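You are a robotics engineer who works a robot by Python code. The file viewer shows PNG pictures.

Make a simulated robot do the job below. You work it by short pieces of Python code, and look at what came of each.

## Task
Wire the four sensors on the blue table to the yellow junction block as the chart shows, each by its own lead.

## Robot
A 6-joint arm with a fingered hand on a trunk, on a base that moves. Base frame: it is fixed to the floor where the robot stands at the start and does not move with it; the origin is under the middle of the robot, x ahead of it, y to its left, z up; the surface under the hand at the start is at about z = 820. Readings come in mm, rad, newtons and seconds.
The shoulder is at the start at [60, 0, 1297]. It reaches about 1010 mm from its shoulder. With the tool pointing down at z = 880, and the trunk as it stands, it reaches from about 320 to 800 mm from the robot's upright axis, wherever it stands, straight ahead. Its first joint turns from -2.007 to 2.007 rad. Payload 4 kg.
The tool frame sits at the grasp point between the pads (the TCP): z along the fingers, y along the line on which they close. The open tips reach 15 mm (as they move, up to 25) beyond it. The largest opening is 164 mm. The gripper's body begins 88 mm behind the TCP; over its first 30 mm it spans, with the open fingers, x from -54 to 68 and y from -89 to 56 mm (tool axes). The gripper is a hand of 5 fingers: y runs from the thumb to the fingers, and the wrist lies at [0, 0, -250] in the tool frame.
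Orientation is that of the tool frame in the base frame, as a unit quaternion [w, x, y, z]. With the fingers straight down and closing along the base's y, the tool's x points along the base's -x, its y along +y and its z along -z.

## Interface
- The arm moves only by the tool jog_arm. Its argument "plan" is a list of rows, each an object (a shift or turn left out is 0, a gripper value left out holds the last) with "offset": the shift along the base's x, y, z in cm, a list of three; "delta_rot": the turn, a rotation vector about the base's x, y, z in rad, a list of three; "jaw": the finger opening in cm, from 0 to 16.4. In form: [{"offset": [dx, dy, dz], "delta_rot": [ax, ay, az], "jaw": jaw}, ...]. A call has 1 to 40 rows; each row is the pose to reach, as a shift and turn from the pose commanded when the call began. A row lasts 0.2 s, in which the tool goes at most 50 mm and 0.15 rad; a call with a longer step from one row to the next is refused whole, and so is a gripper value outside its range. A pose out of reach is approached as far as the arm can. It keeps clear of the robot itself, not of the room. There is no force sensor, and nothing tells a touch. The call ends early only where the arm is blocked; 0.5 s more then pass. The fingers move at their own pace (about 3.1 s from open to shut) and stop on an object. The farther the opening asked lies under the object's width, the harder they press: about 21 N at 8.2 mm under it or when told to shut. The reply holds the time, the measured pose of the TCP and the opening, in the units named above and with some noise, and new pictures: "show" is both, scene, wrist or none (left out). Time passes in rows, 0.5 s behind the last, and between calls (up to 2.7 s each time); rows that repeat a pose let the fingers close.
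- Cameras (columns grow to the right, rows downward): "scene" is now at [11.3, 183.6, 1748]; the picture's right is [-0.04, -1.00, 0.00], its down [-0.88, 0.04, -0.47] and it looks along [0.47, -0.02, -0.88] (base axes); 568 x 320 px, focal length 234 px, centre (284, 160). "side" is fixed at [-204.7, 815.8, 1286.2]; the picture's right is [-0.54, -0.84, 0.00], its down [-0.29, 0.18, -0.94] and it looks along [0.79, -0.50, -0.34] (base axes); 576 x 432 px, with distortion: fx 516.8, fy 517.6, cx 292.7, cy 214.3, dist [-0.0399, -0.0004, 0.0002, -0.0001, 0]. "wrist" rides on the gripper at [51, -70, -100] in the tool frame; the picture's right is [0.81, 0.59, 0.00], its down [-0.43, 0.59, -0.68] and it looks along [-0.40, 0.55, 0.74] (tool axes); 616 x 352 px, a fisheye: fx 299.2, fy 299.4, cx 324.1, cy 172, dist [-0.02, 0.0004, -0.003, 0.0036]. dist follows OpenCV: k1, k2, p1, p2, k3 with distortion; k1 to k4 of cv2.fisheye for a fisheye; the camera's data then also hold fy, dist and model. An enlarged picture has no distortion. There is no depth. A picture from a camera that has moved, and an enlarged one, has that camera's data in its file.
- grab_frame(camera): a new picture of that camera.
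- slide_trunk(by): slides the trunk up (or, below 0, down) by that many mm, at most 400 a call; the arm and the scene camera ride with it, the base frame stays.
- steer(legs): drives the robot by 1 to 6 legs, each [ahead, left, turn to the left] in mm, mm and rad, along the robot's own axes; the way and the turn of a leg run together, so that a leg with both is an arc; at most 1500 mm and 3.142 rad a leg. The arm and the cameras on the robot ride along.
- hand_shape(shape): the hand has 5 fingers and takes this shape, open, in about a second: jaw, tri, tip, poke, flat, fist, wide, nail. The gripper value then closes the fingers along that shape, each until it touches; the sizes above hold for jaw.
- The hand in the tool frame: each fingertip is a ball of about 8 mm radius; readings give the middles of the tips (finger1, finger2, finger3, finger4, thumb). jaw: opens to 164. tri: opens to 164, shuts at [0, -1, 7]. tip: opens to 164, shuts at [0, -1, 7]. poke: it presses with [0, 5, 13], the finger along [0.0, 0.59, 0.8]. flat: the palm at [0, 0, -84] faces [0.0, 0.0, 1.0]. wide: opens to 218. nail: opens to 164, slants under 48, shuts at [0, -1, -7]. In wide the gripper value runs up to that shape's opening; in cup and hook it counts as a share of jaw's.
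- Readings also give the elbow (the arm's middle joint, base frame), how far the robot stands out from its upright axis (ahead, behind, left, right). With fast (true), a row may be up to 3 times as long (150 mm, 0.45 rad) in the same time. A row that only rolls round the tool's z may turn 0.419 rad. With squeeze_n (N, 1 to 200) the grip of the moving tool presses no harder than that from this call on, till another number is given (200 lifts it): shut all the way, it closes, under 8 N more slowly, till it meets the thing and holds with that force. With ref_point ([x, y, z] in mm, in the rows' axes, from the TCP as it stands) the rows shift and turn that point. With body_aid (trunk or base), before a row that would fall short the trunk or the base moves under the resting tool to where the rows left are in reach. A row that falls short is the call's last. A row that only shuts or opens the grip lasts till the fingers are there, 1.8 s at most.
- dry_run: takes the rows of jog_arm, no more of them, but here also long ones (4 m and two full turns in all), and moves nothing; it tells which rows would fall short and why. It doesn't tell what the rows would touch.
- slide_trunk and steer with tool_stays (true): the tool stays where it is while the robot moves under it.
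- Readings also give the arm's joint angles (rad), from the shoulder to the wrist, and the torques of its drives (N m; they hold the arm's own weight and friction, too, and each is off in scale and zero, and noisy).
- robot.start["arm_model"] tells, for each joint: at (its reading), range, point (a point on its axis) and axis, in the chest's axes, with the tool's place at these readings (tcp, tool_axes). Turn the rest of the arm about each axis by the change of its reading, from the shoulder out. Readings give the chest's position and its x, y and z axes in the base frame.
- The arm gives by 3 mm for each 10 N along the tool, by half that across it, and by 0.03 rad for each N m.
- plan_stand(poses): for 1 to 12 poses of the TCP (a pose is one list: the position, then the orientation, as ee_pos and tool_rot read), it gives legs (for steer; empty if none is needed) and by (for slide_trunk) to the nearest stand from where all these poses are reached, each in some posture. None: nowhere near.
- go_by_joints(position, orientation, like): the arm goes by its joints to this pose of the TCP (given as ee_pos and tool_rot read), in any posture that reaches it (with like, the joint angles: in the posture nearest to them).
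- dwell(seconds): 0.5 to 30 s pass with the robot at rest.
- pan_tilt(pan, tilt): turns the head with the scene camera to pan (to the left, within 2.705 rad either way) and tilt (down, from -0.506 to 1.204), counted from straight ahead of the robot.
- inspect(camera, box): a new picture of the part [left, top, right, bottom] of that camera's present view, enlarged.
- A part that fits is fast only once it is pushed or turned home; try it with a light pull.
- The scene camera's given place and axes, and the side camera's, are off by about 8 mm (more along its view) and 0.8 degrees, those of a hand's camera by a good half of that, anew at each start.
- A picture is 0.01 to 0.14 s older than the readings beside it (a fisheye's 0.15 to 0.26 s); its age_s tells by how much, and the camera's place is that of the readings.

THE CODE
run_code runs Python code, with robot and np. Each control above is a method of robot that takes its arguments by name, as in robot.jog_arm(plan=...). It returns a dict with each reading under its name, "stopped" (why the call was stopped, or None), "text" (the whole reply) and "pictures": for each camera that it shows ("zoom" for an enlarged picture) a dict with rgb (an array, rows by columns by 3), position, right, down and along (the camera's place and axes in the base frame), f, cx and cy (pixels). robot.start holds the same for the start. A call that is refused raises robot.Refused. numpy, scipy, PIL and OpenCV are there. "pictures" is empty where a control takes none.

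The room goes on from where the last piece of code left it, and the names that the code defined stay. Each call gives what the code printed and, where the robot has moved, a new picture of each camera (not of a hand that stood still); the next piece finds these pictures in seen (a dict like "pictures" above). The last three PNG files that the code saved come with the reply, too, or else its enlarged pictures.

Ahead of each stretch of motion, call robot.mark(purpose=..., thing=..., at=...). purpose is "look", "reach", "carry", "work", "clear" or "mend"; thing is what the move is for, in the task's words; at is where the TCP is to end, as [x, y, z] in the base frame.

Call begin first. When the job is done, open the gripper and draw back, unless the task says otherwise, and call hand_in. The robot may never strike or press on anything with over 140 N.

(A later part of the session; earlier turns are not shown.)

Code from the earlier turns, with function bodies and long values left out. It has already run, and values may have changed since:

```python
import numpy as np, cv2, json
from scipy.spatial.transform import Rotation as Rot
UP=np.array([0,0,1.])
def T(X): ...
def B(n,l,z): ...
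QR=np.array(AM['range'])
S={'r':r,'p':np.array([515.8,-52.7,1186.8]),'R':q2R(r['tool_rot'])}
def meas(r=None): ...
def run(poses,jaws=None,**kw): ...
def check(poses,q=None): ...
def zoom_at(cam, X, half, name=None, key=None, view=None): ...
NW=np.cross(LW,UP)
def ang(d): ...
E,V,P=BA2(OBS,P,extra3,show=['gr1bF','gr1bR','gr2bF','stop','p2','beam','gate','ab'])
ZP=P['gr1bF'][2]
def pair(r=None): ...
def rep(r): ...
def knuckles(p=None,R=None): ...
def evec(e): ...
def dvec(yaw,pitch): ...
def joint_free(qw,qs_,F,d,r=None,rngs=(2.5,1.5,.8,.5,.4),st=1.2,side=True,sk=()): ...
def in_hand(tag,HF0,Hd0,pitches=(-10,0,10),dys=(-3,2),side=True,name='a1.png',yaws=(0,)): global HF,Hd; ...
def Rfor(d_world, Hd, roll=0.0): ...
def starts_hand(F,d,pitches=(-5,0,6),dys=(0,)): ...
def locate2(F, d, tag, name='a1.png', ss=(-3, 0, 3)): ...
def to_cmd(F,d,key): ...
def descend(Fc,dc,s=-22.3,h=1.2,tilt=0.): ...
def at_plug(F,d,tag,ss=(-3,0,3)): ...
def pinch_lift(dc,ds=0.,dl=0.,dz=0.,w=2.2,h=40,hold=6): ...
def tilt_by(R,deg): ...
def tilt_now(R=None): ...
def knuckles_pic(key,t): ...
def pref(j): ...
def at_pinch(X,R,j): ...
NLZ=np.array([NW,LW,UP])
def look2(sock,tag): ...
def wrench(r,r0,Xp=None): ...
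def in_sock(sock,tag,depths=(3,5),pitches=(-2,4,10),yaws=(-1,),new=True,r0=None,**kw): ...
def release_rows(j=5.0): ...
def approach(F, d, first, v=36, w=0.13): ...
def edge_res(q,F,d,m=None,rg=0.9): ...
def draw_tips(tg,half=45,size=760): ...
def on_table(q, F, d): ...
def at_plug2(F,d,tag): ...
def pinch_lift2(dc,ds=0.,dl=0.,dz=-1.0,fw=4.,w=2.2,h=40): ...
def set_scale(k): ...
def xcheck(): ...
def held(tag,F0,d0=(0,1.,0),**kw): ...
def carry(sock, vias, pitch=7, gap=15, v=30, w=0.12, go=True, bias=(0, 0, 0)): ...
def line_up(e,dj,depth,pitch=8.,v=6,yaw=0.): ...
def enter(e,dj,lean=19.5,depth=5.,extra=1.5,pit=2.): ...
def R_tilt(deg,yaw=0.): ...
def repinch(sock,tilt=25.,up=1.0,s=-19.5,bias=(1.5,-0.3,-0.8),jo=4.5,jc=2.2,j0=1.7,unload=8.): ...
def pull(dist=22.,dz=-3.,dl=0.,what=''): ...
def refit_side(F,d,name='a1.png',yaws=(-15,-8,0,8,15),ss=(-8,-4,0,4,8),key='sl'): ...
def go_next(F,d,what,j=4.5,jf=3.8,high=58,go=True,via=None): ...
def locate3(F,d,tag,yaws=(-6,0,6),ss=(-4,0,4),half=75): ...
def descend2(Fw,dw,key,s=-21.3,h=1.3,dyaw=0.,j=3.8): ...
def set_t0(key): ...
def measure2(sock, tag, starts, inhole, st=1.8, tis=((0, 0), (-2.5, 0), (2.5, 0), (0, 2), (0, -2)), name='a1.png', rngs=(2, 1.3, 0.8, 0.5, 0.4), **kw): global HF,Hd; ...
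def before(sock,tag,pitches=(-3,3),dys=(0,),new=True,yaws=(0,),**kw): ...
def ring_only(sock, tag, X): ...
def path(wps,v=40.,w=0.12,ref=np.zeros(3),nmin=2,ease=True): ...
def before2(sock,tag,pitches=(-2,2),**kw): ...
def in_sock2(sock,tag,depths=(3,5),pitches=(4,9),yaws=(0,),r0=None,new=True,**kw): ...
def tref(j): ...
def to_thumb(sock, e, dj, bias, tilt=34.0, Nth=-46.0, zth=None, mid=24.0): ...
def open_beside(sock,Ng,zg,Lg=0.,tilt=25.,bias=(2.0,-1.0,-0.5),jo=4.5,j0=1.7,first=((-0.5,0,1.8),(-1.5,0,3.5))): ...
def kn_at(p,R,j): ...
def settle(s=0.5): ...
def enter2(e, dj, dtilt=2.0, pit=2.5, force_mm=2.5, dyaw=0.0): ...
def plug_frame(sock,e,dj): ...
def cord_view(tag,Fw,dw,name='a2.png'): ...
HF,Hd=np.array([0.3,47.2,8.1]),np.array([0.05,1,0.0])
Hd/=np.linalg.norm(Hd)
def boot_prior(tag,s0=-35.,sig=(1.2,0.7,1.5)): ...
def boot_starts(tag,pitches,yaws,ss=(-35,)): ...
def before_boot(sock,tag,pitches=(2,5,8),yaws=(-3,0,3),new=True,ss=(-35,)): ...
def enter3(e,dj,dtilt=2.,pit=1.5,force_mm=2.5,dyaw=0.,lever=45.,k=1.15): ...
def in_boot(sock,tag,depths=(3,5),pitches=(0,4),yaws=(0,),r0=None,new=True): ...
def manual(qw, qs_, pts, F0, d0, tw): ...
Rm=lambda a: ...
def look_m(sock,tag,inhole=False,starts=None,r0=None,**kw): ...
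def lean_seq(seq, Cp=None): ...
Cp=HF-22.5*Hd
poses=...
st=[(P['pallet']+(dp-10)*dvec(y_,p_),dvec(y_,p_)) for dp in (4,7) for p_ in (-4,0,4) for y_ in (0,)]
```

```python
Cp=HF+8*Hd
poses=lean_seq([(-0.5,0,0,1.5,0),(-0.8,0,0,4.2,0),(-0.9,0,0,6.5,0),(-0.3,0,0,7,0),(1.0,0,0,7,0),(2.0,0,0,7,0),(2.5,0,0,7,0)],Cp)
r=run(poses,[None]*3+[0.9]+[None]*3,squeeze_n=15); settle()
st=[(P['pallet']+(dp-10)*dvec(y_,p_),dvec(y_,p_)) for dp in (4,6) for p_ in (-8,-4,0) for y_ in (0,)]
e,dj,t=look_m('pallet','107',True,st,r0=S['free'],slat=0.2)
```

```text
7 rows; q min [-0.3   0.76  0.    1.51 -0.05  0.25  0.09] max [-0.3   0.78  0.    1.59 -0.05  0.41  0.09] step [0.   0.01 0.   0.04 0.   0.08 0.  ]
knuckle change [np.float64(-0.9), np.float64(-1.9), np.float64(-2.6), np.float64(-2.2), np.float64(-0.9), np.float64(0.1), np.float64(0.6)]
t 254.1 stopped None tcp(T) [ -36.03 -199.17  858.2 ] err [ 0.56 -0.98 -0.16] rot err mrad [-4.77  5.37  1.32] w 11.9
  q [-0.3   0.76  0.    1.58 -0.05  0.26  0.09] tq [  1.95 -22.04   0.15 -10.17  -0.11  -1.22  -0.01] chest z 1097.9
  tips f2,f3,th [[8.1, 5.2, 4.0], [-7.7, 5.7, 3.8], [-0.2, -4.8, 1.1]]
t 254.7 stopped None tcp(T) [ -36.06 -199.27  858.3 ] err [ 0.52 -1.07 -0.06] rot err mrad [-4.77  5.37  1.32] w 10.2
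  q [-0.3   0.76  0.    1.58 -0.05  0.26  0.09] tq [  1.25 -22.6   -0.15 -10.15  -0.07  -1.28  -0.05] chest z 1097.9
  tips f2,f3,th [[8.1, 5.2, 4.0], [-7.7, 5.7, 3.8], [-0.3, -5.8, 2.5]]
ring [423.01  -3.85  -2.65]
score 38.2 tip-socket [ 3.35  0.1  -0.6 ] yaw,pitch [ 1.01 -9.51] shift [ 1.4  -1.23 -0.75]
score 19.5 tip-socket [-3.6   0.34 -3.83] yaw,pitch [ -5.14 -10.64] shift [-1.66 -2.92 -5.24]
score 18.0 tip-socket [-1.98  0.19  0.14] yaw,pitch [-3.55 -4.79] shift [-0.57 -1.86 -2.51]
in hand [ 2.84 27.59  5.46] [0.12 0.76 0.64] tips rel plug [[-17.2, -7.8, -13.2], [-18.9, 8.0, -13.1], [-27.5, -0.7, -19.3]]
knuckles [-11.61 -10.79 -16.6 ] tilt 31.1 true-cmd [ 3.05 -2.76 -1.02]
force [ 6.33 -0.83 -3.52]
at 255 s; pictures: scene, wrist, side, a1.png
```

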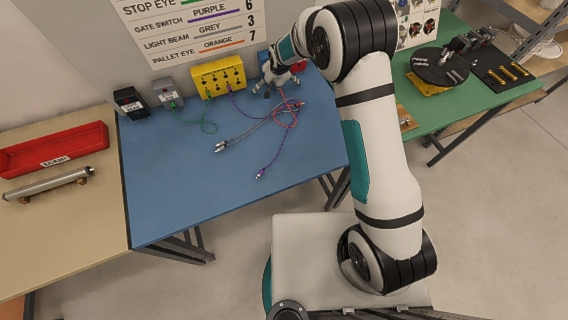

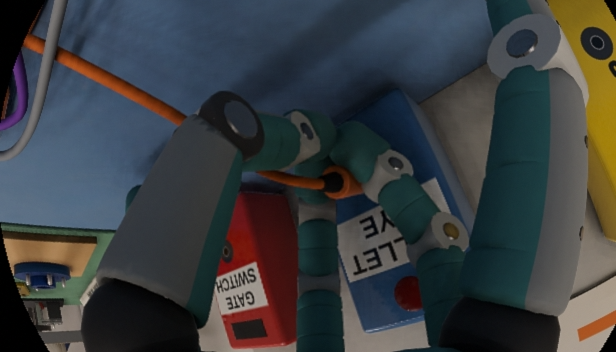

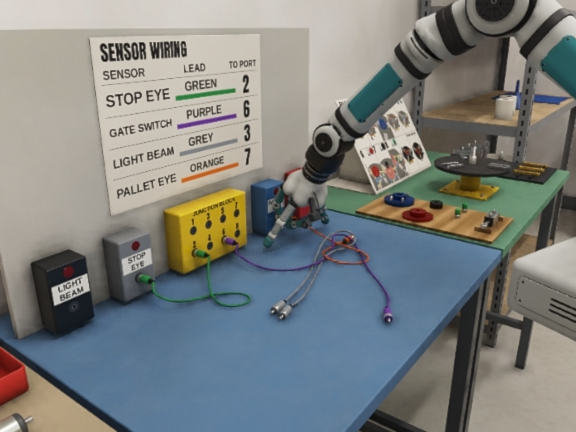

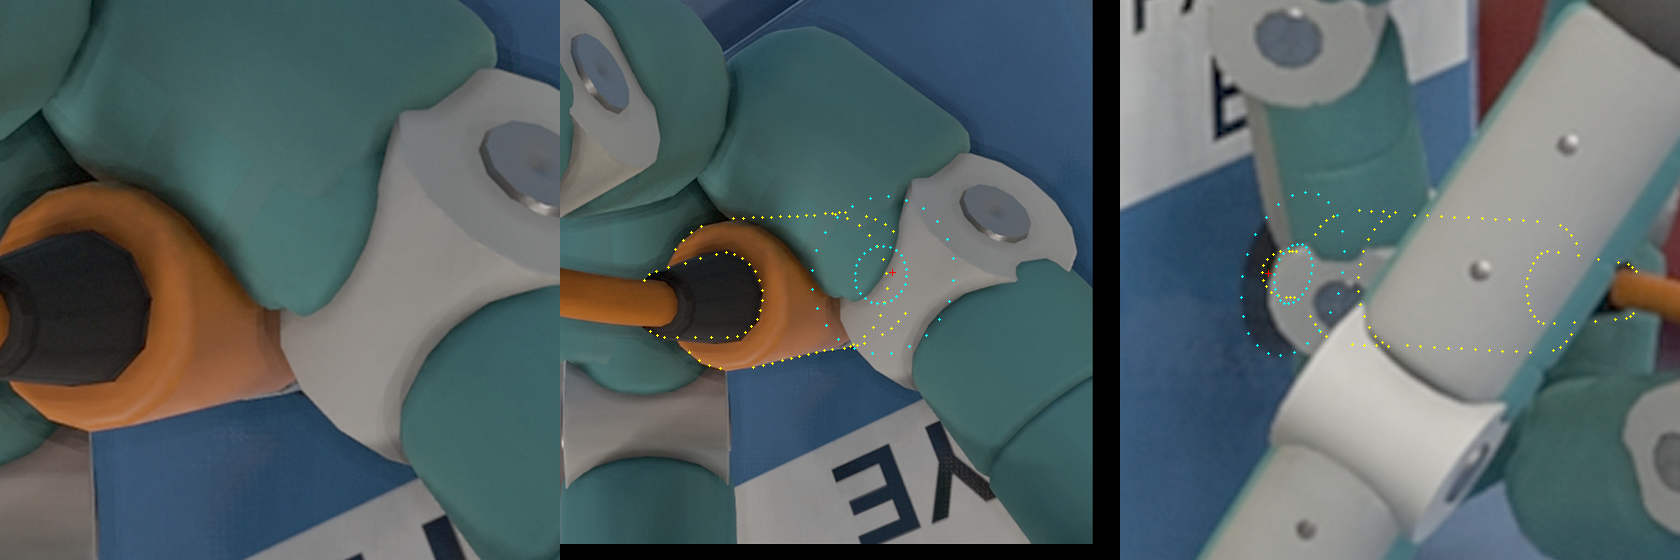

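```python
bias=evec((1.3,-0.5,-0.3)); R0=S['R']; Xs=P['pallet']
print('pair now',NLZ@(S['p']+R0@pair()+bias-Xs),'nominal',NLZ@(S['p']+R0@pref(0.9)+bias-Xs),'hand yaw',ang(np.cross(UP,R0[:,0]))[0])
X0=S['p']+R0@pref(0.9); R1=R_tilt(25,-11); rv=Rot.from_matrix(R1@R0.T).as_rotvec(); Rm=lambda a:Rot.from_rotvec(rv*a).as_matrix()@R0
Xg=Xs+evec((0,0,-7.3))-bias; Xg+=((X0-Xg)@NW+0.8)*NW
print('goal',NLZ@(Xg+bias-Xs))
seq=[(0.05,0.05,1.2,1.4),(0.35,0.35,1.7,1.9),(0.75,0.75,2.2,2.4),(1,1,2.4,None)]
poses=[at_pinch(X0+a*(Xg-X0),Rm(b),j) for a,b,j,_ in seq]; check(poses)
print([kn_at(p,R,s_[2]).round(1).tolist() for (p,R),s_ in zip(poses,seq)])
```

```text
pair now [-28.24   1.73  -8.15] nominal [-22.87   0.95  -8.26] hand yaw 173.89113954001925
goal [-22.07  -0.    -7.3 ]
4 rows; q min [-0.32  0.76  0.    1.49 -0.15  0.26  0.11] max [-0.3   0.79  0.    1.58 -0.06  0.43  0.27] step [0.01 0.01 0.   0.04 0.04 0.07 0.07]
[[-13.9, -10.3, -14.0], [-11.3, -8.7, -13.4], [-7.9, -6.6, -12.5], [-5.8, -5.4, -11.9]]
at 255 s; pictures: none, as the robot has not moved
```

```python
Xg=X0+evec((0.8,-0.3,1.7))
poses=[at_pinch(X0+a*(Xg-X0),Rm(b),j) for a,b,j,_ in seq]
robot.mark(purpose='mend',thing='orange plug at the PALLET EYE socket: new pinch',at=poses[-1][0].tolist())
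r=run(poses,[s_[3] for s_ in seq],squeeze_n=5); settle()
st=[(P['pallet']+(dp-10)*dvec(y_,p_),dvec(y_,p_)) for dp in (2,4) for p_ in (-5,0,5) for y_ in (0,)]
HF=np.array([3,32,9.]); Hd=np.array([0.15,0.9,0.41]); Hd/=np.linalg.norm(Hd)
e,dj,t=look_m('pallet','108',True,st,r0=S['free'],slat=0.2)
```

```text
t 256.1 stopped None tcp(T) [ -40.36 -196.78  859.4 ] err [ 0.54 -0.33  0.61] rot err mrad [ 1.42 -1.19  5.48] w 25.6
  q [-0.32  0.78  0.    1.5  -0.14  0.43  0.26] tq [  2.49 -22.58  -0.01  -9.5    0.    -0.71  -0.01] chest z 1098.0
  tips f2,f3,th [[13.4, 19.9, 7.5], [-13.2, 16.6, 7.4], [0.4, -20.0, 5.6]]
t 256.7 stopped None tcp(T) [ -40.43 -196.96  859.3 ] err [ 0.47 -0.52  0.51] rot err mrad [ 1.42 -1.19  5.48] w 24.4
  q [-0.32  0.78  0.    1.51 -0.14  0.42  0.26] tq [  2.4  -22.18   0.18  -9.24  -0.09  -0.53   0.  ] chest z 1097.9
  tips f2,f3,th [[11.4, 15.9, 6.6], [-13.1, 16.0, 7.1], [0.4, -20.0, 5.6]]
ring [428.72  -4.     3.8 ]
score 100.1 tip-socket [2.99 0.14 0.12] yaw,pitch [ 3.12 -6.94] shift [ 0.01 -1.25 -0.25]
score 54.8 tip-socket [ 8.04 -2.69 -0.89] yaw,pitch [ 3.12 -4.33] shift [ 0.53 -1.17 -0.26]
score 33.9 tip-socket [4.64 0.21 3.68] yaw,pitch [3.37 5.14] shift [-1.16 -0.13  0.34]
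in hand [ 2.55 32.11  6.39] [0.24 0.82 0.52] tips rel plug [[-11.1, -12.1, -8.5], [-16.6, 11.8, -9.6], [-43.7, -9.3, -26.9]]
knuckles [ -4.15  -3.75 -10.36] tilt 24.6 true-cmd [ 1.91 -1.43  0.37]
force [ 2.24 -1.9  -2.37]
at 257 s; pictures: scene, wrist, side, a1.png
```

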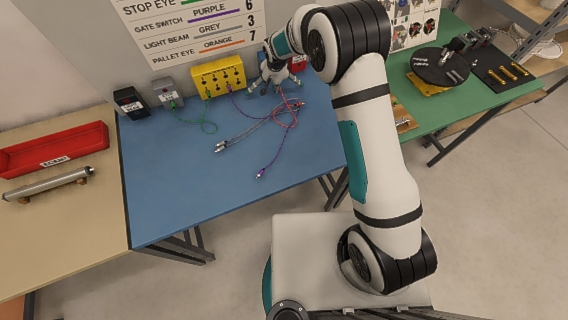

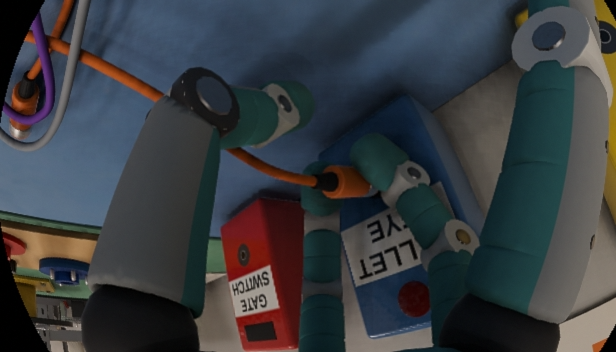

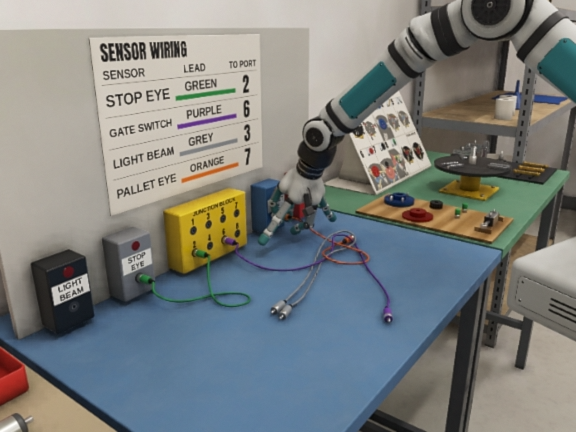

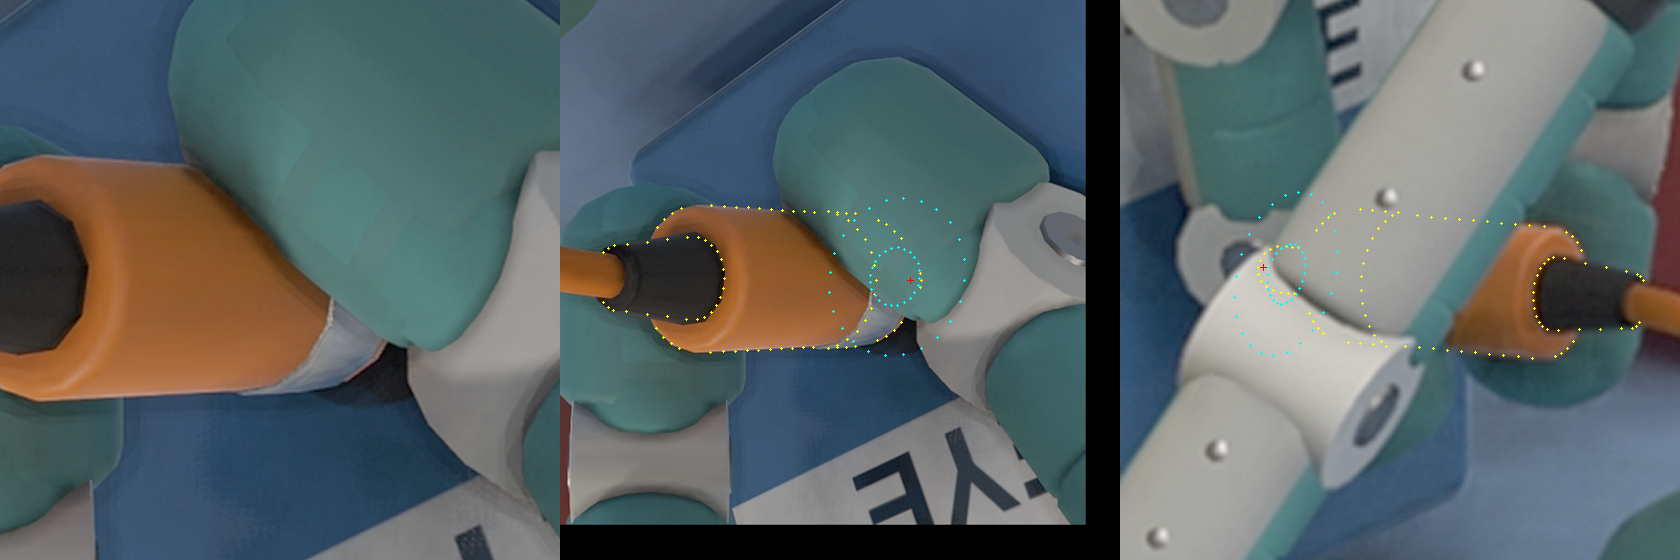

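```python
for k,r_ in S.items():
    if isinstance(r_,dict) and 'fingertips' in r_ and k.startswith('r') and r_['time_s']>60:
        p,R=meas(r_); X=T(p)
        if X[0]>-70: print(k,r_['time_s'],X.round(0),'tilt',round(tilt_now(R)),'w',r_['width'],[r_['fingertips'][i] for i in (1,2,4)],'tq6',r_['joint torques'][5])
```

```text
r 256.7 [ -40. -197.  859.] tilt 25 w 24.4 [[11.4, 15.9, 6.6], [-13.1, 16.0, 7.1], [0.4, -20.0, 5.6]] tq6 -0.53
r21 61.0 [-45. 200. 874.] tilt 12 w 22.6 [[11.0, 16.6, 6.8], [-10.6, 16.8, 7.3], [-0.2, -19.7, 6.7]] tq6 -0.87
r22 62.1 [-41. 202. 874.] tilt 12 w 21.5 [[11.4, 13.5, 5.9], [-11.1, 13.8, 5.7], [0.5, -19.8, 7.4]] tq6 -2.18
r23 64.0 [-44. 200. 871.] tilt 23 w 21.3 [[11.5, 15.5, 6.4], [-10.8, 15.6, 7.3], [0.6, -17.5, 6.9]] tq6 -1.19
r24 68.4 [-39. 201. 872.] tilt 23 w 22.3 [[11.3, 13.2, 4.9], [-10.6, 10.9, 5.0], [0.1, -20.9, 7.0]] tq6 -1.34
r25 70.0 [-35. 201. 871.] tilt 26 w 22.7 [[11.0, 15.7, 6.3], [-11.8, 16.4, 6.8], [-0.1, -20.3, 6.8]] tq6 -2.1
r26 71.3 [-36. 199. 877.] tilt 32 w 22.5 [[9.7, 17.2, 5.9], [-10.0, 15.8, 6.4], [-0.1, -20.3, 6.8]] tq6 -1.73
r27 72.9 [-32. 200. 877.] tilt 34 w 22.7 [[10.5, 16.3, 7.3], [-10.5, 15.2, 6.4], [-0.1, -18.9, 5.8]] tq6 -2.14
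r28 73.6 [-29. 202. 878.] tilt 34 w 22.9 [[10.5, 16.3, 7.3], [-10.5, 15.2, 6.4], [-0.1, -20.2, 6.5]] tq6 -2.74
r29 78.3 [-46. 199. 864.] tilt 28 w 23.9 [[13.1, 18.2, 7.0], [-12.5, 15.3, 6.6], [-0.1, -20.2, 6.5]] tq6 -0.31
r30 79.6 [-42. 201. 863.] tilt 28 w 23.3 [[11.3, 13.3, 5.5], [-11.9, 9.3, 3.8], [-0.1, -20.2, 6.5]] tq6 -2.26
r31 85.6 [-40. 199. 862.] tilt 31 w 20.4 [[12.5, 16.6, 7.7], [-12.2, 17.0, 8.3], [-0.3, -18.1, 6.9]] tq6 0.07
r40 120.2 [-66.  61. 871.] tilt 6 w 22.1 [[12.2, 14.3, 6.8], [-12.1, 15.1, 6.5], [-0.2, -18.9, 7.0]] tq6 -0.26
r41 121.4 [-50.  62. 870.] tilt 9 w 22.0 [[10.4, 14.6, 7.6], [-10.9, 16.3, 6.9], [-0.2, -18.9, 7.0]] tq6 -0.3
r42 122.1 [-50.  62. 870.] tilt 9 w 21.4 [[11.3, 15.3, 5.9], [-10.9, 14.8, 7.3], [-0.2, -18.9, 7.0]] tq6 -0.68
r43 122.1 [-50.  62. 870.] tilt 9 w 21.4 [[11.3, 15.3, 5.9], [-10.9, 14.8, 7.3], [-0.2, -18.9, 7.0]] tq6 -0.68
r44 123.6 [-45.  61. 871.] tilt 19 w 21.8 [[11.0, 13.9, 6.2], [-10.9, 14.8, 7.3], [-0.2, -18.9, 7.0]] tq6 -1.65
r45 125.4 [-36.  62. 872.] tilt 21 w 21.6 [[12.1, 16.2, 7.0], [-10.9, 14.8, 7.3], [-0.1, -19.6, 7.2]] tq6 -2.13
r46 127.3 [-50.  62. 864.] tilt 23 w 43.5 [[11.5, 24.9, 4.6], [-12.0, 27.3, 6.0], [0.1, -27.6, 7.7]] tq6 -0.13
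r47 128.5 [-50.  60. 860.] tilt 23 w 50.6 [[19.1, 27.2, 6.1], [-18.2, 26.7, 5.9], [0.7, -32.5, 6.8]] tq6 -0.62
r48 131.8 [-38.  59. 861.] tilt 23 w 24.9 [[13.7, 6.1, 2.0], [-12.0, 5.9, 2.1], [-0.2, -10.2, 1.1]] tq6 -3.06
r49 133.3 [-27.  63. 864.] tilt 23 w 20.6 [[13.0, 4.3, 3.2], [-10.6, 3.1, 2.4], [-0.2, -12.3, 3.3]] tq6 -2.9
r50 134.8 [-40.  62. 863.] tilt 23 w 17.8 [[12.3, 16.4, 7.9], [-12.4, 16.0, 8.1], [0.6, -16.5, 7.5]] tq6 -0.7
r51 135.9 [-44.  63. 862.] tilt 23 w 17.9 [[11.0, 17.3, 8.5], [-12.4, 16.0, 8.1], [0.6, -16.5, 7.5]] tq6 0.19
r60 156.6 [-65. -23. 868.] tilt 8 w 21.6 [[12.6, 16.0, 7.1], [-12.2, 14.7, 7.1], [-0.1, -19.0, 7.5]] tq6 -0.25
r61 157.8 [-52. -22. 869.] tilt 9 w 21.5 [[12.1, 15.0, 6.8], [-12.2, 14.7, 7.1], [-0.1, -19.0, 7.5]] tq6 -0.41
r62 159.8 [-47. -21. 869.] tilt 19 w 21.9 [[10.8, 14.5, 5.7], [-11.3, 14.2, 5.4], [-0.1, -19.0, 7.5]] tq6 -1.32
r63 161.9 [-34. -20. 870.] tilt 23 w 18.7 [[10.8, 9.0, 4.7], [-12.4, 8.3, 4.5], [-0.1, -19.0, 7.5]] tq6 -3.27
r64 163.4 [-32. -20. 878.] tilt 28 w 17.7 [[7.8, 10.1, 4.9], [-7.8, 12.0, 4.5], [0.8, -24.9, 8.9]] tq6 -3.34
r65 164.9 [-32. -21. 883.] tilt 34 w 17.0 [[9.0, 12.2, 7.2], [-10.7, 12.5, 7.0], [-0.1, -19.1, 7.4]] tq6 -4.21
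r66 171.9 [-46. -21. 864.] tilt 25 w 31.6 [[14.3, 19.1, 6.5], [-13.8, 17.9, 6.4], [-0.4, -21.0, 5.5]] tq6 -0.41
r67 176.1 [-34. -21. 862.] tilt 25 w 22.3 [[12.6, 6.9, 2.6], [-12.8, 7.0, 3.5], [0.0, -13.0, 2.3]] tq6 -2.89
r68 177.2 [-33. -21. 867.] tilt 24 w 22.3 [[11.9, 7.1, 3.3], [-11.4, 6.9, 3.0], [0.0, -13.0, 2.3]] tq6 -3.78
r69 178.9 [-50. -21. 866.] tilt 25 w 17.1 [[11.7, 14.8, 8.6], [-10.2, 14.0, 6.7], [0.1, -17.6, 5.4]] tq6 -1.21
r78 198.7 [ -64. -199.  866.] tilt 8 w 22.5 [[10.7, 15.3, 5.8], [-11.4, 16.2, 7.8], [-0.3, -19.3, 7.8]] tq6 -0.3
r79 199.2 [ -64. -199.  866.] tilt 8 w 22.8 [[12.1, 14.9, 6.9], [-10.9, 15.2, 5.3], [-0.3, -19.3, 7.8]] tq6 -0.29
r80 200.3 [ -51. -201.  864.] tilt 8 w 22.3 [[11.9, 16.0, 6.9], [-10.7, 14.7, 6.8], [-0.3, -19.3, 7.8]] tq6 -0.37
r81 201.2 [ -51. -200.  865.] tilt 9 w 22.3 [[10.7, 15.9, 7.4], [-10.7, 14.7, 6.8], [-0.3, -19.3, 7.8]] tq6 -0.31
r82 203.5 [ -44. -199.  870.] tilt 13 w 21.2 [[10.5, 13.3, 6.5], [-10.8, 14.2, 6.4], [-0.1, -20.9, 6.5]] tq6 -1.72
r83 206.2 [ -39. -200.  875.] tilt 34 w 19.4 [[6.8, 10.2, 4.3], [-8.3, 9.7, 4.0], [0.2, -15.0, 4.6]] tq6 -1.36
r84 208.3 [ -53. -202.  857.] tilt 25 w 44.3 [[17.8, 23.9, 6.9], [-17.4, 24.4, 5.7], [0.4, -29.7, 6.6]] tq6 -0.66
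r85 211.1 [ -47. -201.  856.] tilt 22 w 22.0 [[10.6, 14.1, 7.4], [-11.6, 16.5, 6.6], [0.6, -19.1, 5.7]] tq6 -0.61
r86 211.1 [ -47. -201.  856.] tilt 22 w 22.0 [[10.6, 14.1, 7.4], [-11.6, 16.5, 6.6], [0.6, -19.1, 5.7]] tq6 -0.61
r87 213.2 [ -57. -198.  836.] tilt 0 w 39.8 [[15.9, 20.4, 5.7], [-17.3, 22.6, 7.3], [0.7, -27.5, 5.7]] tq6 -2.42
r88 214.5 [ -55. -199.  836.] tilt 1 w 26.5 [[13.8, 15.9, 5.8], [-13.2, 14.6, 5.5], [0.4, -18.6, 5.4]] tq6 0.04
r89 216.5 [ -55. -199.  866.] tilt 11 w 24.3 [[13.4, 15.0, 6.6], [-13.7, 14.2, 6.3], [-0.2, -16.4, 5.0]] tq6 -0.43
r90 217.0 [ -55. -199.  866.] tilt 11 w 24.3 [[13.4, 15.0, 6.6], [-13.7, 14.2, 6.3], [-0.2, -16.4, 5.0]] tq6 -0.4
r91 219.3 [ -42. -201.  871.] tilt 13 w 20.8 [[11.5, 16.2, 6.6], [-10.5, 17.3, 7.3], [0.1, -20.0, 7.4]] tq6 -0.46
r92 221.4 [ -51. -201.  855.] tilt 11 w 45.9 [[17.8, 24.9, 7.6], [-17.2, 24.4, 7.4], [-0.3, -30.4, 5.8]] tq6 -0.3
r93 223.9 [ -48. -202.  858.] tilt 11 w 23.1 [[13.1, 11.2, 5.6], [-13.0, 11.1, 5.4], [0.7, -11.5, 2.5]] tq6 -0.33
r94 225.3 [ -48. -202.  858.] tilt 11 w 22.2 [[12.4, 17.1, 7.1], [-12.7, 17.7, 7.1], [0.1, -19.1, 7.1]] tq6 -0.31
r95 227.9 [ -62. -200.  837.] tilt 1 w 42.4 [[14.8, 24.2, 5.3], [-14.1, 25.8, 6.1], [-0.3, -27.9, 6.6]] tq6 -0.06
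r96 229.3 [ -63. -200.  836.] tilt 0 w 50.6 [[19.0, 27.4, 7.2], [-19.0, 26.6, 6.3], [0.1, -32.9, 6.4]] tq6 0.04
r97 232.1 [ -67. -202.  836.] tilt 0 w 18.5 [[10.9, 13.3, 7.5], [-11.4, 13.7, 7.0], [0.2, -16.3, 6.5]] tq6 -0.06
r98 235.3 [ -67. -197.  869.] tilt 5 w 17.8 [[10.9, 9.5, 5.0], [-10.0, 9.7, 5.2], [0.4, -11.8, 4.6]] tq6 -0.17
r99 235.3 [ -67. -197.  869.] tilt 5 w 17.8 [[10.9, 9.5, 5.0], [-10.0, 9.7, 5.2], [0.4, -11.8, 4.6]] tq6 -0.17
r100 237.1 [ -59. -201.  869.] tilt 8 w 17.8 [[10.9, 9.5, 5.0], [-10.0, 9.7, 5.2], [0.4, -11.8, 4.6]] tq6 -0.32
r101 239.6 [ -50. -198.  869.] tilt 11 w 13.1 [[9.1, 13.0, 6.9], [-9.7, 11.4, 5.9], [0.1, -14.8, 6.9]] tq6 -0.36
r101b 239.6 [ -50. -198.  869.] tilt 11 w 13.1 [[9.1, 13.0, 6.9], [-9.7, 11.4, 5.9], [0.1, -14.8, 6.9]] tq6 -0.36
r101c 239.6 [ -50. -198.  869.] tilt 11 w 13.1 [[9.1, 13.0, 6.9], [-9.7, 11.4, 5.9], [0.1, -14.8, 6.9]] tq6 -0.36
r102 242.0 [ -51. -197.  847.] tilt 20 w 42.6 [[16.4, 23.5, 6.8], [-16.8, 24.0, 6.6], [0.0, -29.9, 6.6]] tq6 -0.53
r103 244.7 [ -50. -195.  848.] tilt 20 w 22.5 [[12.8, 17.4, 8.9], [-12.6, 15.3, 6.7], [-0.2, -18.6, 5.8]] tq6 -0.47
r104 246.7 [ -54. -196.  862.] tilt 10 w 22.7 [[13.6, 15.7, 6.6], [-12.4, 15.4, 7.9], [-0.2, -18.6, 5.8]] tq6 -0.3
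r105 249.1 [ -47. -198.  865.] tilt 15 w 22.6 [[11.8, 14.2, 6.7], [-12.4, 15.4, 7.9], [-0.2, -18.6, 5.8]] tq6 -1.51
r106 252.2 [ -40. -198.  862.] tilt 24 w 18.4 [[12.6, 14.9, 6.7], [-11.7, 15.2, 8.3], [0.3, -16.7, 6.5]] tq6 -1.31
r107 254.7 [ -36. -199.  858.] tilt 31 w 10.2 [[8.1, 5.2, 4.0], [-7.7, 5.7, 3.8], [-0.3, -5.8, 2.5]] tq6 -1.28
r108 256.7 [ -40. -197.  859.] tilt 25 w 24.4 [[11.4, 15.9, 6.6], [-13.1, 16.0, 7.1], [0.4, -20.0, 5.6]] tq6 -0.53
at 257 s; pictures: none, as the robot has not moved
```

```python
bias=evec((1.7,-1.1,0.2)); R0=S['R']; Xs=P['pallet']
X0=S['p']+R0@pref(2.4); print('pair now',NLZ@(X0+bias-Xs))
R1=R_tilt(29,-10); rv=Rot.from_matrix(R1@R0.T).as_rotvec(); Rm=lambda a:Rot.from_rotvec(rv*a).as_matrix()@R0
G=lambda n,z_,l=-0.6: Xs+evec((n,l,z_))-bias
n0=(X0+bias-Xs)@NW
seq=[(G(n0+0.3,-6.2,-0.9),Rm(.25),3.2,3.2),(G(n0-0.3,-5.6),Rm(.6),4.0,4.0),(G(-25,-4.9),Rm(.9),4.0,None),(G(-27,-4.5),R1,4.0,None),(G(-27.2,-4.5),R1,3.3,3.3),(G(-26.7,-4.4),R1,2.6,2.6),(G(-26.2,-4.3),R1,2.0,2.0),(G(-26,-4.3),R1,2.0,None)]
poses=[at_pinch(X,R,j) for X,R,j,_ in seq]; check(poses)
kn=[kn_at(p,R,s_[2]).max().round(1)+1.7 for (p,R),s_ in zip(poses,seq)]; print(kn); assert max(kn)<0
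r=run(poses,[s_[3] for s_ in seq],squeeze_n=4); settle()
st=[(P['pallet']+(dp-10)*dvec(y_,p_),dvec(y_,p_)) for dp in (1.5,3.5) for p_ in (2,8,14) for y_ in (-2,)]
HF=np.array([3,36,13.]); Hd=np.array([0.15,0.92,0.36]); Hd/=np.linalg.norm(Hd)
e,dj,t=look_m('pallet','109',True,st,r0=S['free'],slat=0.2)
```

```text
pair now [-21.67   0.05  -6.06]
8 rows; q min [-0.32  0.74  0.    1.52 -0.22  0.29  0.28] max [-0.32  0.78  0.    1.61 -0.16  0.4   0.33] step [0.   0.01 0.   0.04 0.02 0.05 0.02]
[np.float64(-3.5), np.float64(-4.5), np.float64(-8.100000000000001), np.float64(-10.200000000000001), np.float64(-10.600000000000001), np.float64(-10.3), np.float64(-10.100000000000001), np.float64(-9.9)]
t 258.8 stopped None tcp(T) [ -43.94 -196.91  861.  ] err [-0.14  0.74  0.88] rot err mrad [-1.98 -2.61  0.58] w 22.4
  q [-0.32  0.75  0.    1.58 -0.21  0.31  0.31] tq [  1.57 -20.69  -0.1   -9.16  -0.12  -0.55  -0.06] chest z 1097.9
  tips f2,f3,th [[11.6, 14.3, 6.3], [-12.4, 15.2, 7.1], [-0.8, -16.0, 5.5]]
t 259.4 stopped None tcp(T) [ -44.29 -196.99  860.9 ] err [-0.49  0.66  0.78] rot err mrad [-1.98 -2.61  0.58] w 20.2
  q [-0.32  0.75  0.    1.58 -0.21  0.31  0.31] tq [  1.11 -21.04   0.26  -9.78  -0.11  -0.69  -0.07] chest z 1097.9
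  tips f2,f3,th [[10.6, 14.5, 7.3], [-11.1, 14.4, 7.5], [-0.5, -18.1, 5.8]]
ring [400.   -0.4   0.5]
score 32.0 tip-socket [3.27 5.04 0.58] yaw,pitch [ 4.02 10.89] shift [ 0.55 -1.09 -0.11]
score 30.9 tip-socket [ 3.97 -0.03 -1.51] yaw,pitch [-2.36  8.46] shift [ 1.38 -1.56 -0.38]
score 27.8 tip-socket [ 7.21  1.07 -1.21] yaw,pitch [8.48 4.12] shift [-1.32 -0.15  0.39]
in hand [ 8.05 32.42 12.94] [0.24 0.93 0.29] tips rel plug [[-17.6, -6.9, -0.4], [-22.8, 14.1, 0.4], [-50.9, -3.2, -8.7]]
knuckles [-12.97 -10.31 -14.99] tilt 28.6 true-cmd [ 1.39 -0.82 -0.04]
force [ 4.37 -0.6  -4.04]
at 260 s; pictures: scene, wrist, side, a1.png
```

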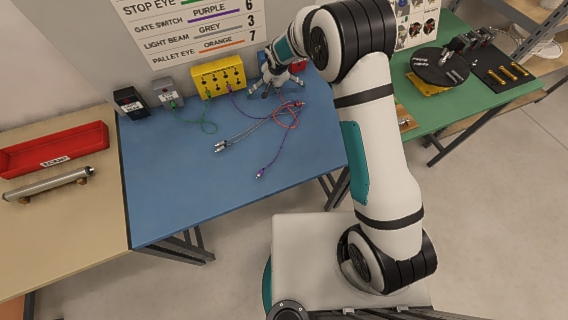

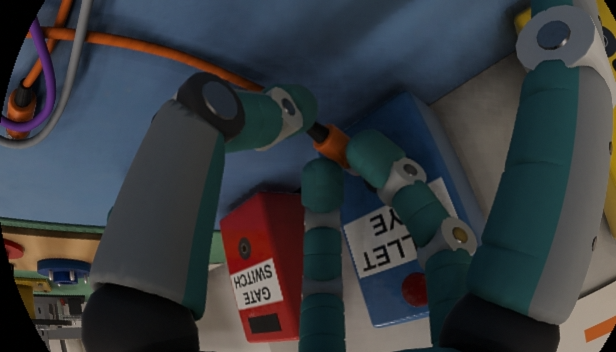

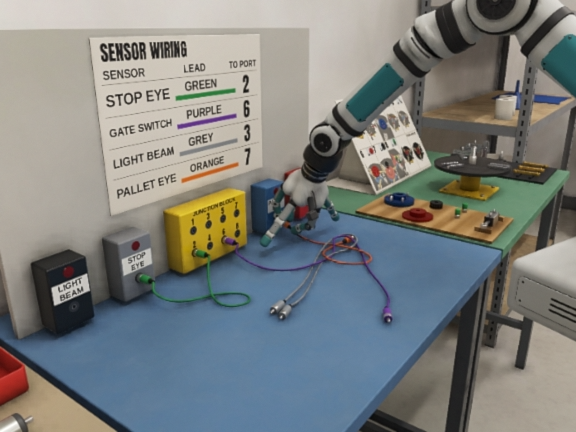

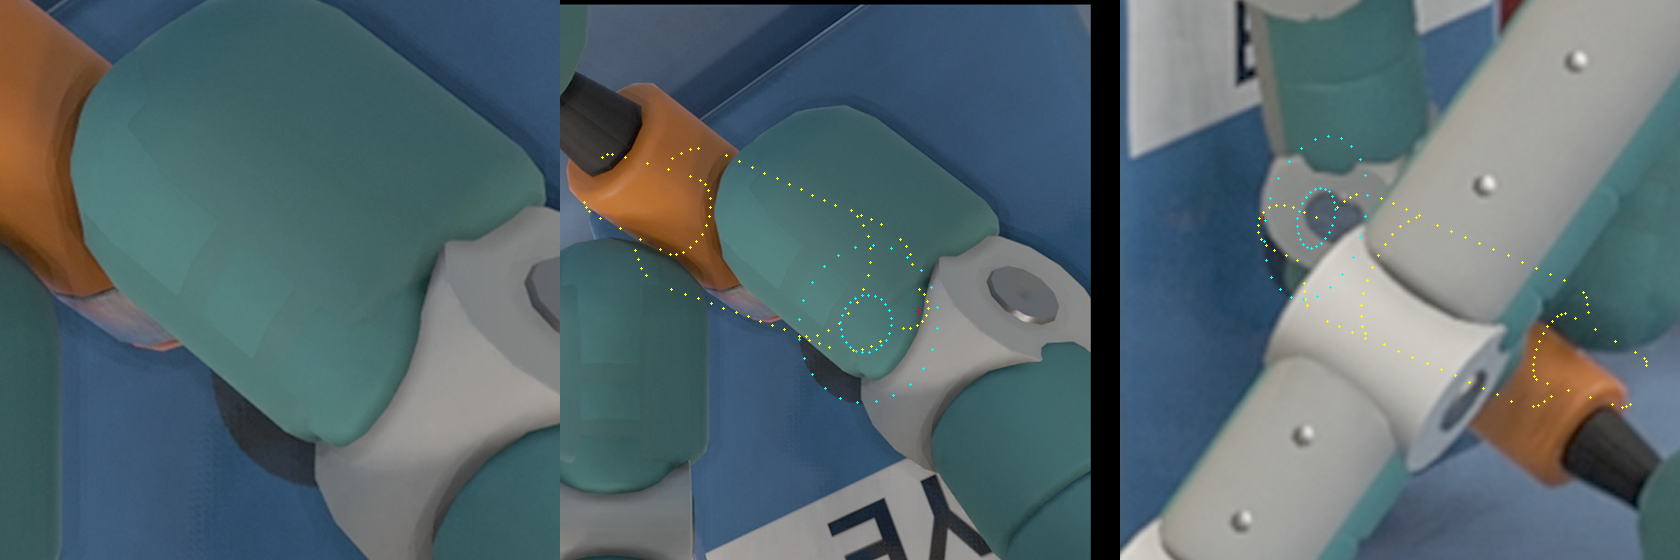

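```python
st=[(P['pallet']+(dp-10)*dvec(y_,p_),dvec(y_,p_)) for dp in (-0.5,1) for p_ in (23,28) for y_ in (-3,2)]
e,dj,t=measure2('pallet','109',st,False,tis=((0,0),),rngs=(1.6,1,.7,.5,.4))
zoom_at('side',P['pallet']-45*NW-15*UP,60,'a2.png','tmp')
```

```text
score 83.6 tip-socket [ 0.18 -2.16 -3.28] yaw,pitch [-0.61 22.36] shift [-0.09 -0.75  0.08]
score 64.1 tip-socket [ 0.73 -3.37 -4.25] yaw,pitch [-3.14 20.13] shift [ 0.47 -1.07 -0.13]
score 52.2 tip-socket [-0.54  2.86  1.57] yaw,pitch [ 8.85 29.75] shift [-0.96 -0.28  0.33]
in hand [ 1.09 28.91 17.85] [0.15 0.98 0.11] tips rel plug [[-13.9, -12.3, 8.1], [-17.2, 9.1, 9.3], [-47.7, -6.1, 6.5]]
knuckles [-13.61 -10.95 -15.63] tilt 28.6 true-cmd [ 0.75 -0.48  0.15]
at 260 s; pictures: a1.png, a2.png
```

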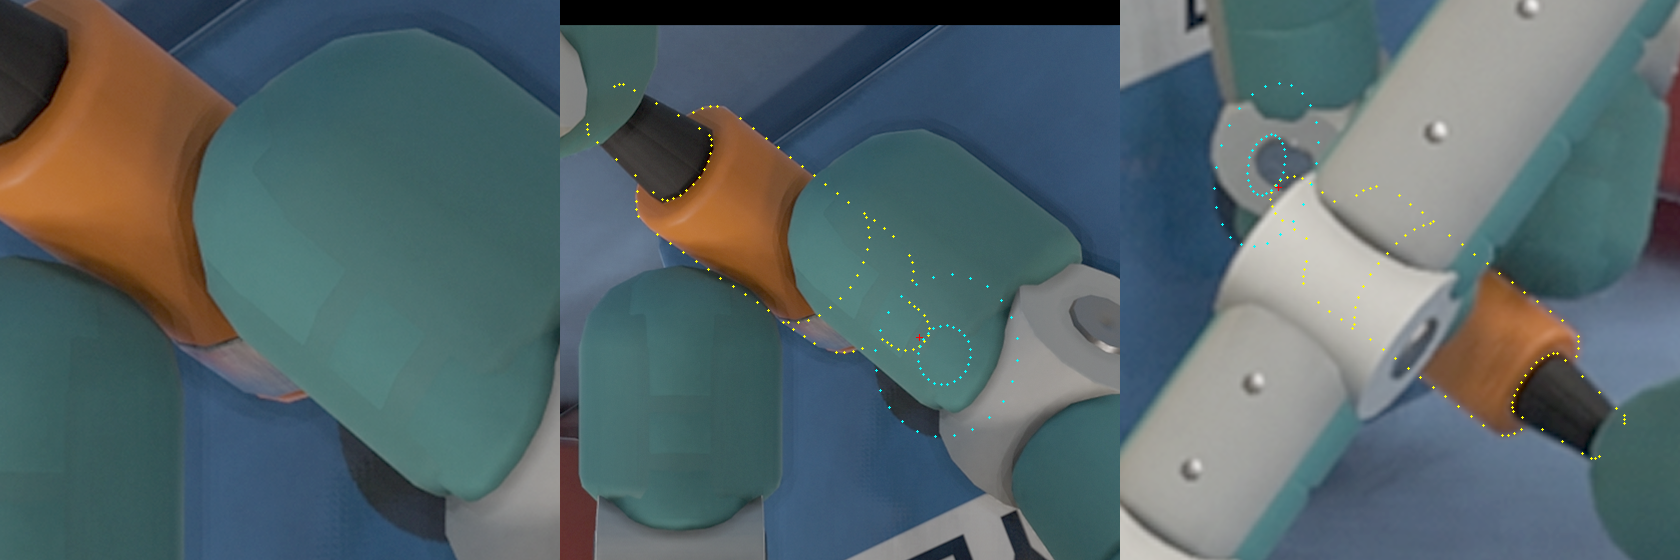

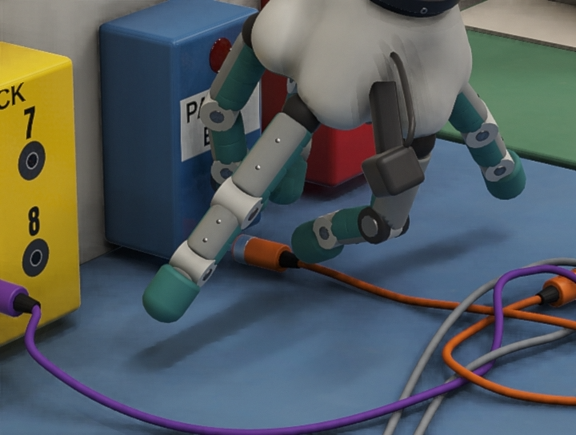

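```python
X=B(-25,-200,ZP)
zs=zoom_at('side',X,48,'a1.png','s110'); zw=zoom_at('wrist',X,75,'a2.png','w110','w110'); S['r110']=S['r']
zoom_at('scene',B(-120,-220,ZP),60,'a3.png','c110')
```

```text
at 260 s; pictures: a1.png, a2.png, a3.png
```

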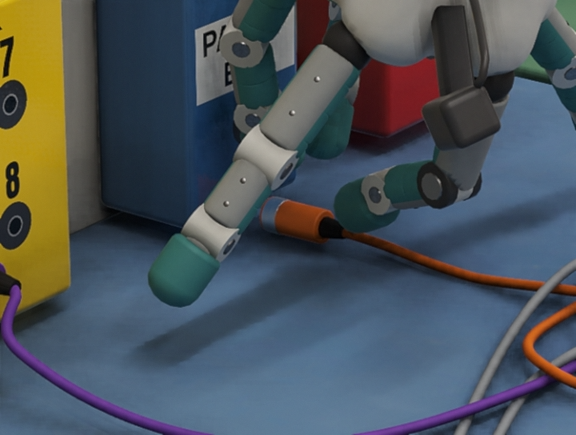

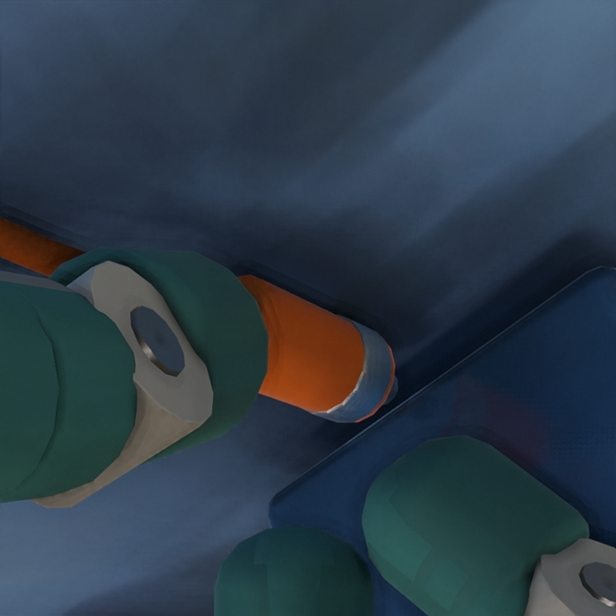

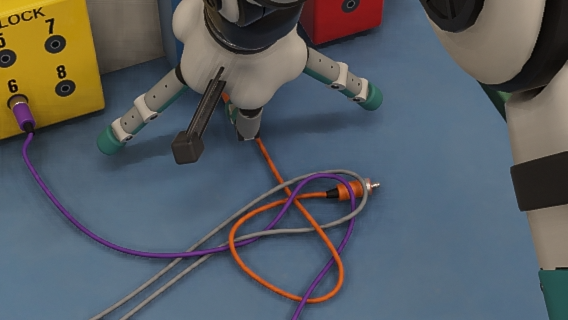

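```python
for k,r_ in S.items():
    if isinstance(r_,dict) and 'fingertips' in r_ and k.startswith('r') and k!='r':
        p,R=meas(r_); X=T(p)
        if X[0]<=-64 or r_['time_s']<61: print(k,r_['time_s'],X.round(0),'tilt',round(np.degrees(np.arccos(-R[2,2]))),'w',r_['width'],[r_['fingertips'][i] for i in (1,2,4)],'tipz',round((p+R@pair(r_))[2],1))
print(robot.start['arm_model'])
print(QR)
```

```text
r2 12.8 [-317.  181.  893.] tilt 57 w 31.3 [[14.2, 19.1, 6.3], [-14.4, 19.3, 5.8], [0.3, -23.4, 6.8]] tipz 884.8
r3 14.1 [-320.  198.  852.] tilt 52 w 31.3 [[14.2, 19.1, 6.3], [-14.4, 19.3, 5.8], [0.3, -23.4, 6.8]] tipz 843.7
r4 15.0 [-315.  199.  849.] tilt 52 w 31.2 [[12.9, 18.4, 6.3], [-14.4, 19.3, 5.8], [0.3, -23.4, 6.8]] tipz 841.5
r5 17.1 [-316.  200.  845.] tilt 52 w 0.0 [[2.2, 3.5, 7.1], [-6.6, 7.8, 10.2], [0.0, -8.9, 7.3]] tipz 839.6
r6 19.1 [-319.  222.  855.] tilt 52 w 44.9 [[18.6, 24.3, 5.5], [-17.4, 24.5, 6.5], [-0.3, -30.4, 6.2]] tipz 844.8
r7 21.2 [-317.  227.  848.] tilt 52 w 23.4 [[6.1, 8.8, 2.3], [-5.2, 7.5, 0.5], [0.0, -12.4, 2.9]] tipz 844.9
r9 35.5 [-319.  195.  837.] tilt 3 w 43.3 [[18.3, 23.9, 5.7], [-16.6, 24.3, 6.8], [-0.4, -30.4, 7.2]] tipz 829.3
r10 37.4 [-318.  196.  838.] tilt 3 w 30.3 [[13.9, 19.1, 7.4], [-14.1, 18.1, 7.7], [0.2, -23.2, 6.2]] tipz 829.9
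r11 39.1 [-318.  196.  837.] tilt 3 w 24.5 [[12.9, 19.0, 7.6], [-12.8, 19.5, 7.7], [-0.1, -21.9, 8.0]] tipz 828.6
r12 41.0 [-318.  197.  877.] tilt 3 w 21.4 [[11.3, 15.3, 7.0], [-10.8, 15.7, 7.3], [-0.1, -19.2, 6.9]] tipz 869.0
r14 45.3 [-315.  190.  838.] tilt 3 w 23.0 [[13.2, 18.3, 7.6], [-12.7, 18.4, 7.2], [0.1, -19.7, 6.7]] tipz 829.8
r15 47.0 [-316.  190.  873.] tilt 3 w 22.1 [[13.1, 14.5, 7.2], [-12.9, 15.3, 6.2], [0.1, -19.7, 6.7]] tipz 865.4
r16 52.2 [-66. 201. 866.] tilt 8 w 22.2 [[11.7, 15.3, 6.9], [-10.9, 14.2, 5.9], [0.1, -19.7, 6.7]] tipz 861.9
r17 54.7 [-49. 201. 865.] tilt 11 w 21.4 [[11.9, 16.3, 7.3], [-10.9, 15.3, 7.1], [0.1, -19.7, 6.7]] tipz 860.7
r18 56.5 [-43. 202. 865.] tilt 11 w 21.8 [[10.9, 15.4, 5.7], [-10.8, 13.7, 6.0], [0.1, -19.7, 6.7]] tipz 861.8
r19 57.9 [-45. 202. 868.] tilt 19 w 21.3 [[11.2, 16.0, 6.9], [-10.3, 15.2, 7.2], [0.1, -19.7, 6.7]] tipz 866.7
r20 59.1 [-41. 203. 867.] tilt 19 w 22.6 [[10.8, 13.9, 5.9], [-10.8, 13.1, 5.1], [0.2, -19.5, 6.8]] tipz 866.0
r32 93.3 [-347.  207.  884.] tilt 0 w 36.6 [[14.7, 20.8, 6.0], [-14.5, 21.0, 7.3], [0.7, -25.8, 6.9]] tipz 877.7
r33 94.9 [-341.  205.  837.] tilt 0 w 36.6 [[14.7, 20.8, 6.0], [-14.5, 21.0, 7.3], [0.7, -25.8, 6.9]] tipz 830.8
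r34 97.4 [-342.  209.  834.] tilt 0 w 12.4 [[9.9, 8.2, 4.8], [-9.2, 7.1, 5.0], [-0.2, -6.4, 3.2]] tipz 829.3
r35 98.8 [-343.  208.  875.] tilt 0 w 12.7 [[10.1, 10.4, 6.2], [-8.8, 9.1, 5.3], [0.3, -9.2, 4.1]] tipz 868.9
r36 104.5 [-80.  64. 873.] tilt 9 w 12.3 [[8.1, 11.1, 7.1], [-8.2, 10.8, 6.4], [0.1, -14.0, 6.4]] tipz 867.8
r37 109.2 [-324.  243.  877.] tilt 0 w 42.5 [[16.3, 22.9, 6.1], [-17.1, 23.5, 6.3], [-0.5, -28.2, 6.1]] tipz 870.4
r38 110.7 [-322.  243.  835.] tilt 0 w 42.5 [[16.3, 22.9, 6.1], [-16.2, 22.7, 6.6], [-0.5, -28.2, 6.1]] tipz 829.0
r39 114.0 [-321.  243.  874.] tilt 0 w 21.3 [[12.2, 15.7, 7.3], [-11.6, 15.7, 6.1], [-0.2, -18.9, 7.0]] tipz 867.6
r40 120.2 [-66.  61. 871.] tilt 6 w 22.1 [[12.2, 14.3, 6.8], [-12.1, 15.1, 6.5], [-0.2, -18.9, 7.0]] tipz 865.8
r52 141.7 [-362.   12.  876.] tilt 0 w 40.1 [[16.9, 22.5, 7.2], [-16.8, 22.1, 7.0], [-0.5, -28.4, 6.5]] tipz 868.6
r52b 141.7 [-362.   12.  876.] tilt 0 w 40.1 [[16.9, 22.5, 7.2], [-16.8, 22.1, 7.0], [-0.5, -28.4, 6.5]] tipz 868.6
r53 143.0 [-361.   12.  835.] tilt 0 w 40.1 [[16.9, 22.5, 7.2], [-16.1, 22.6, 6.9], [-0.5, -28.4, 6.5]] tipz 827.7
r54 146.1 [-362.   16.  875.] tilt 0 w 23.4 [[11.9, 15.3, 6.1], [-11.2, 16.3, 7.0], [0.5, -19.1, 5.9]] tipz 868.1
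r55 147.6 [-363.   23.  835.] tilt 0 w 40.4 [[17.1, 23.0, 6.2], [-16.6, 23.5, 6.8], [-0.3, -28.1, 6.1]] tipz 828.8
r56 149.1 [-363.   22.  835.] tilt 0 w 23.2 [[11.4, 9.2, 2.2], [-10.5, 6.3, 2.1], [-0.6, -6.0, -1.7]] tipz 833.3
r57 149.1 [-363.   22.  835.] tilt 0 w 23.2 [[11.4, 9.2, 2.2], [-10.5, 6.3, 2.1], [-0.6, -6.0, -1.7]] tipz 833.3
r58 150.2 [-362.   23.  836.] tilt 0 w 22.5 [[12.9, 17.2, 7.1], [-12.9, 16.8, 6.7], [-0.5, -19.7, 7.6]] tipz 829.4
r59 151.9 [-362.   23.  875.] tilt 0 w 22.4 [[12.1, 14.9, 7.2], [-12.0, 15.9, 6.7], [-0.1, -19.0, 7.5]] tipz 868.0
r60 156.6 [-65. -23. 868.] tilt 8 w 21.6 [[12.6, 16.0, 7.1], [-12.2, 14.7, 7.1], [-0.1, -19.0, 7.5]] tipz 862.5
r70 183.4 [-235. -271.  875.] tilt 0 w 37.5 [[16.4, 21.9, 6.8], [-16.5, 21.5, 7.4], [0.1, -26.8, 6.9]] tipz 868.2
r71 184.8 [-234. -271.  837.] tilt 0 w 37.5 [[16.4, 21.9, 6.8], [-16.5, 21.5, 7.4], [-0.5, -26.3, 5.2]] tipz 830.1
r72 186.9 [-236. -272.  835.] tilt 0 w 23.3 [[8.9, 11.0, 3.9], [-9.1, 11.3, 3.2], [-0.2, -14.0, 3.2]] tipz 831.8
r73 188.4 [-236. -271.  839.] tilt 0 w 44.6 [[16.4, 23.0, 6.9], [-16.7, 23.5, 6.0], [-0.4, -32.9, 6.8]] tipz 832.9
r74 188.4 [-236. -271.  839.] tilt 0 w 44.6 [[16.4, 23.0, 6.9], [-16.7, 23.5, 6.0], [-0.4, -32.9, 6.8]] tipz 832.9
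r75 190.0 [-243. -255.  836.] tilt 0 w 41.1 [[16.4, 23.0, 6.9], [-16.1, 22.4, 6.6], [0.5, -27.6, 5.6]] tipz 829.7
r76 192.6 [-243. -256.  838.] tilt 5 w 23.1 [[13.1, 14.1, 5.9], [-12.3, 13.7, 5.8], [-0.5, -16.8, 4.5]] tipz 830.7
r77 195.0 [-210. -286.  874.] tilt 3 w 21.7 [[11.5, 16.1, 7.4], [-12.8, 14.5, 6.9], [-0.3, -19.3, 7.8]] tipz 866.5
r97 232.1 [ -67. -202.  836.] tilt 0 w 18.5 [[10.9, 13.3, 7.5], [-11.4, 13.7, 7.0], [0.2, -16.3, 6.5]] tipz 828.7
r98 235.3 [ -67. -197.  869.] tilt 5 w 17.8 [[10.9, 9.5, 5.0], [-10.0, 9.7, 5.2], [0.4, -11.8, 4.6]] tipz 864.4
r99 235.3 [ -67. -197.  869.] tilt 5 w 17.8 [[10.9, 9.5, 5.0], [-10.0, 9.7, 5.2], [0.4, -11.8, 4.6]] tipz 864.4
{'at': [0.11362, 0.18815, 0.0, 1.99037, -0.00052, 0.9629, -1.68372], 'range': [[-1.95477, 1.95477], [-0.31416, 2.70526], [0.0, 0.0], [0.03491, 2.56563], [-2.86234, 2.86234], [-1.41372, 1.41372], [-3.00197, 3.00197]], 'point': [[58.7, -0.8, -99.6], [58.6, -0.9, 0.4], [78.1, -3.2, 104.4], [161.8, -12.9, 339.7], [289.5, -27.5, 298.0], [513.8, -52.9, 141.2], [513.9, -52.9, 71.2]], 'axis': [[0.0011, 0.0007, -1.0], [0.1133, 0.9936, 0.0008], [0.0, 0.0, 0.0], [0.1133, 0.9936, 0.0008], [0.8162, -0.0926, -0.5703], [0.113, 0.9936, 0.0004], [0.0011, 0.0003, -1.0]], 'slides': [False, False, False, False, False, False, False], 'tcp': [514.1, -52.8, -108.8], 'tool_axes': [[-1.0, 0.0003, -0.0011], [0.0003, 1.0, 0.0003], [0.0011, 0.0003, -1.0]]}
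[[-1.95  1.95]
 [-0.31  2.71]
 [ 0.    0.  ]
 [ 0.03  2.57]
 [-2.86  2.86]
 [-1.41  1.41]
 [-3.    3.  ]]
at 260 s; pictures: none, as the robot has not moved
```

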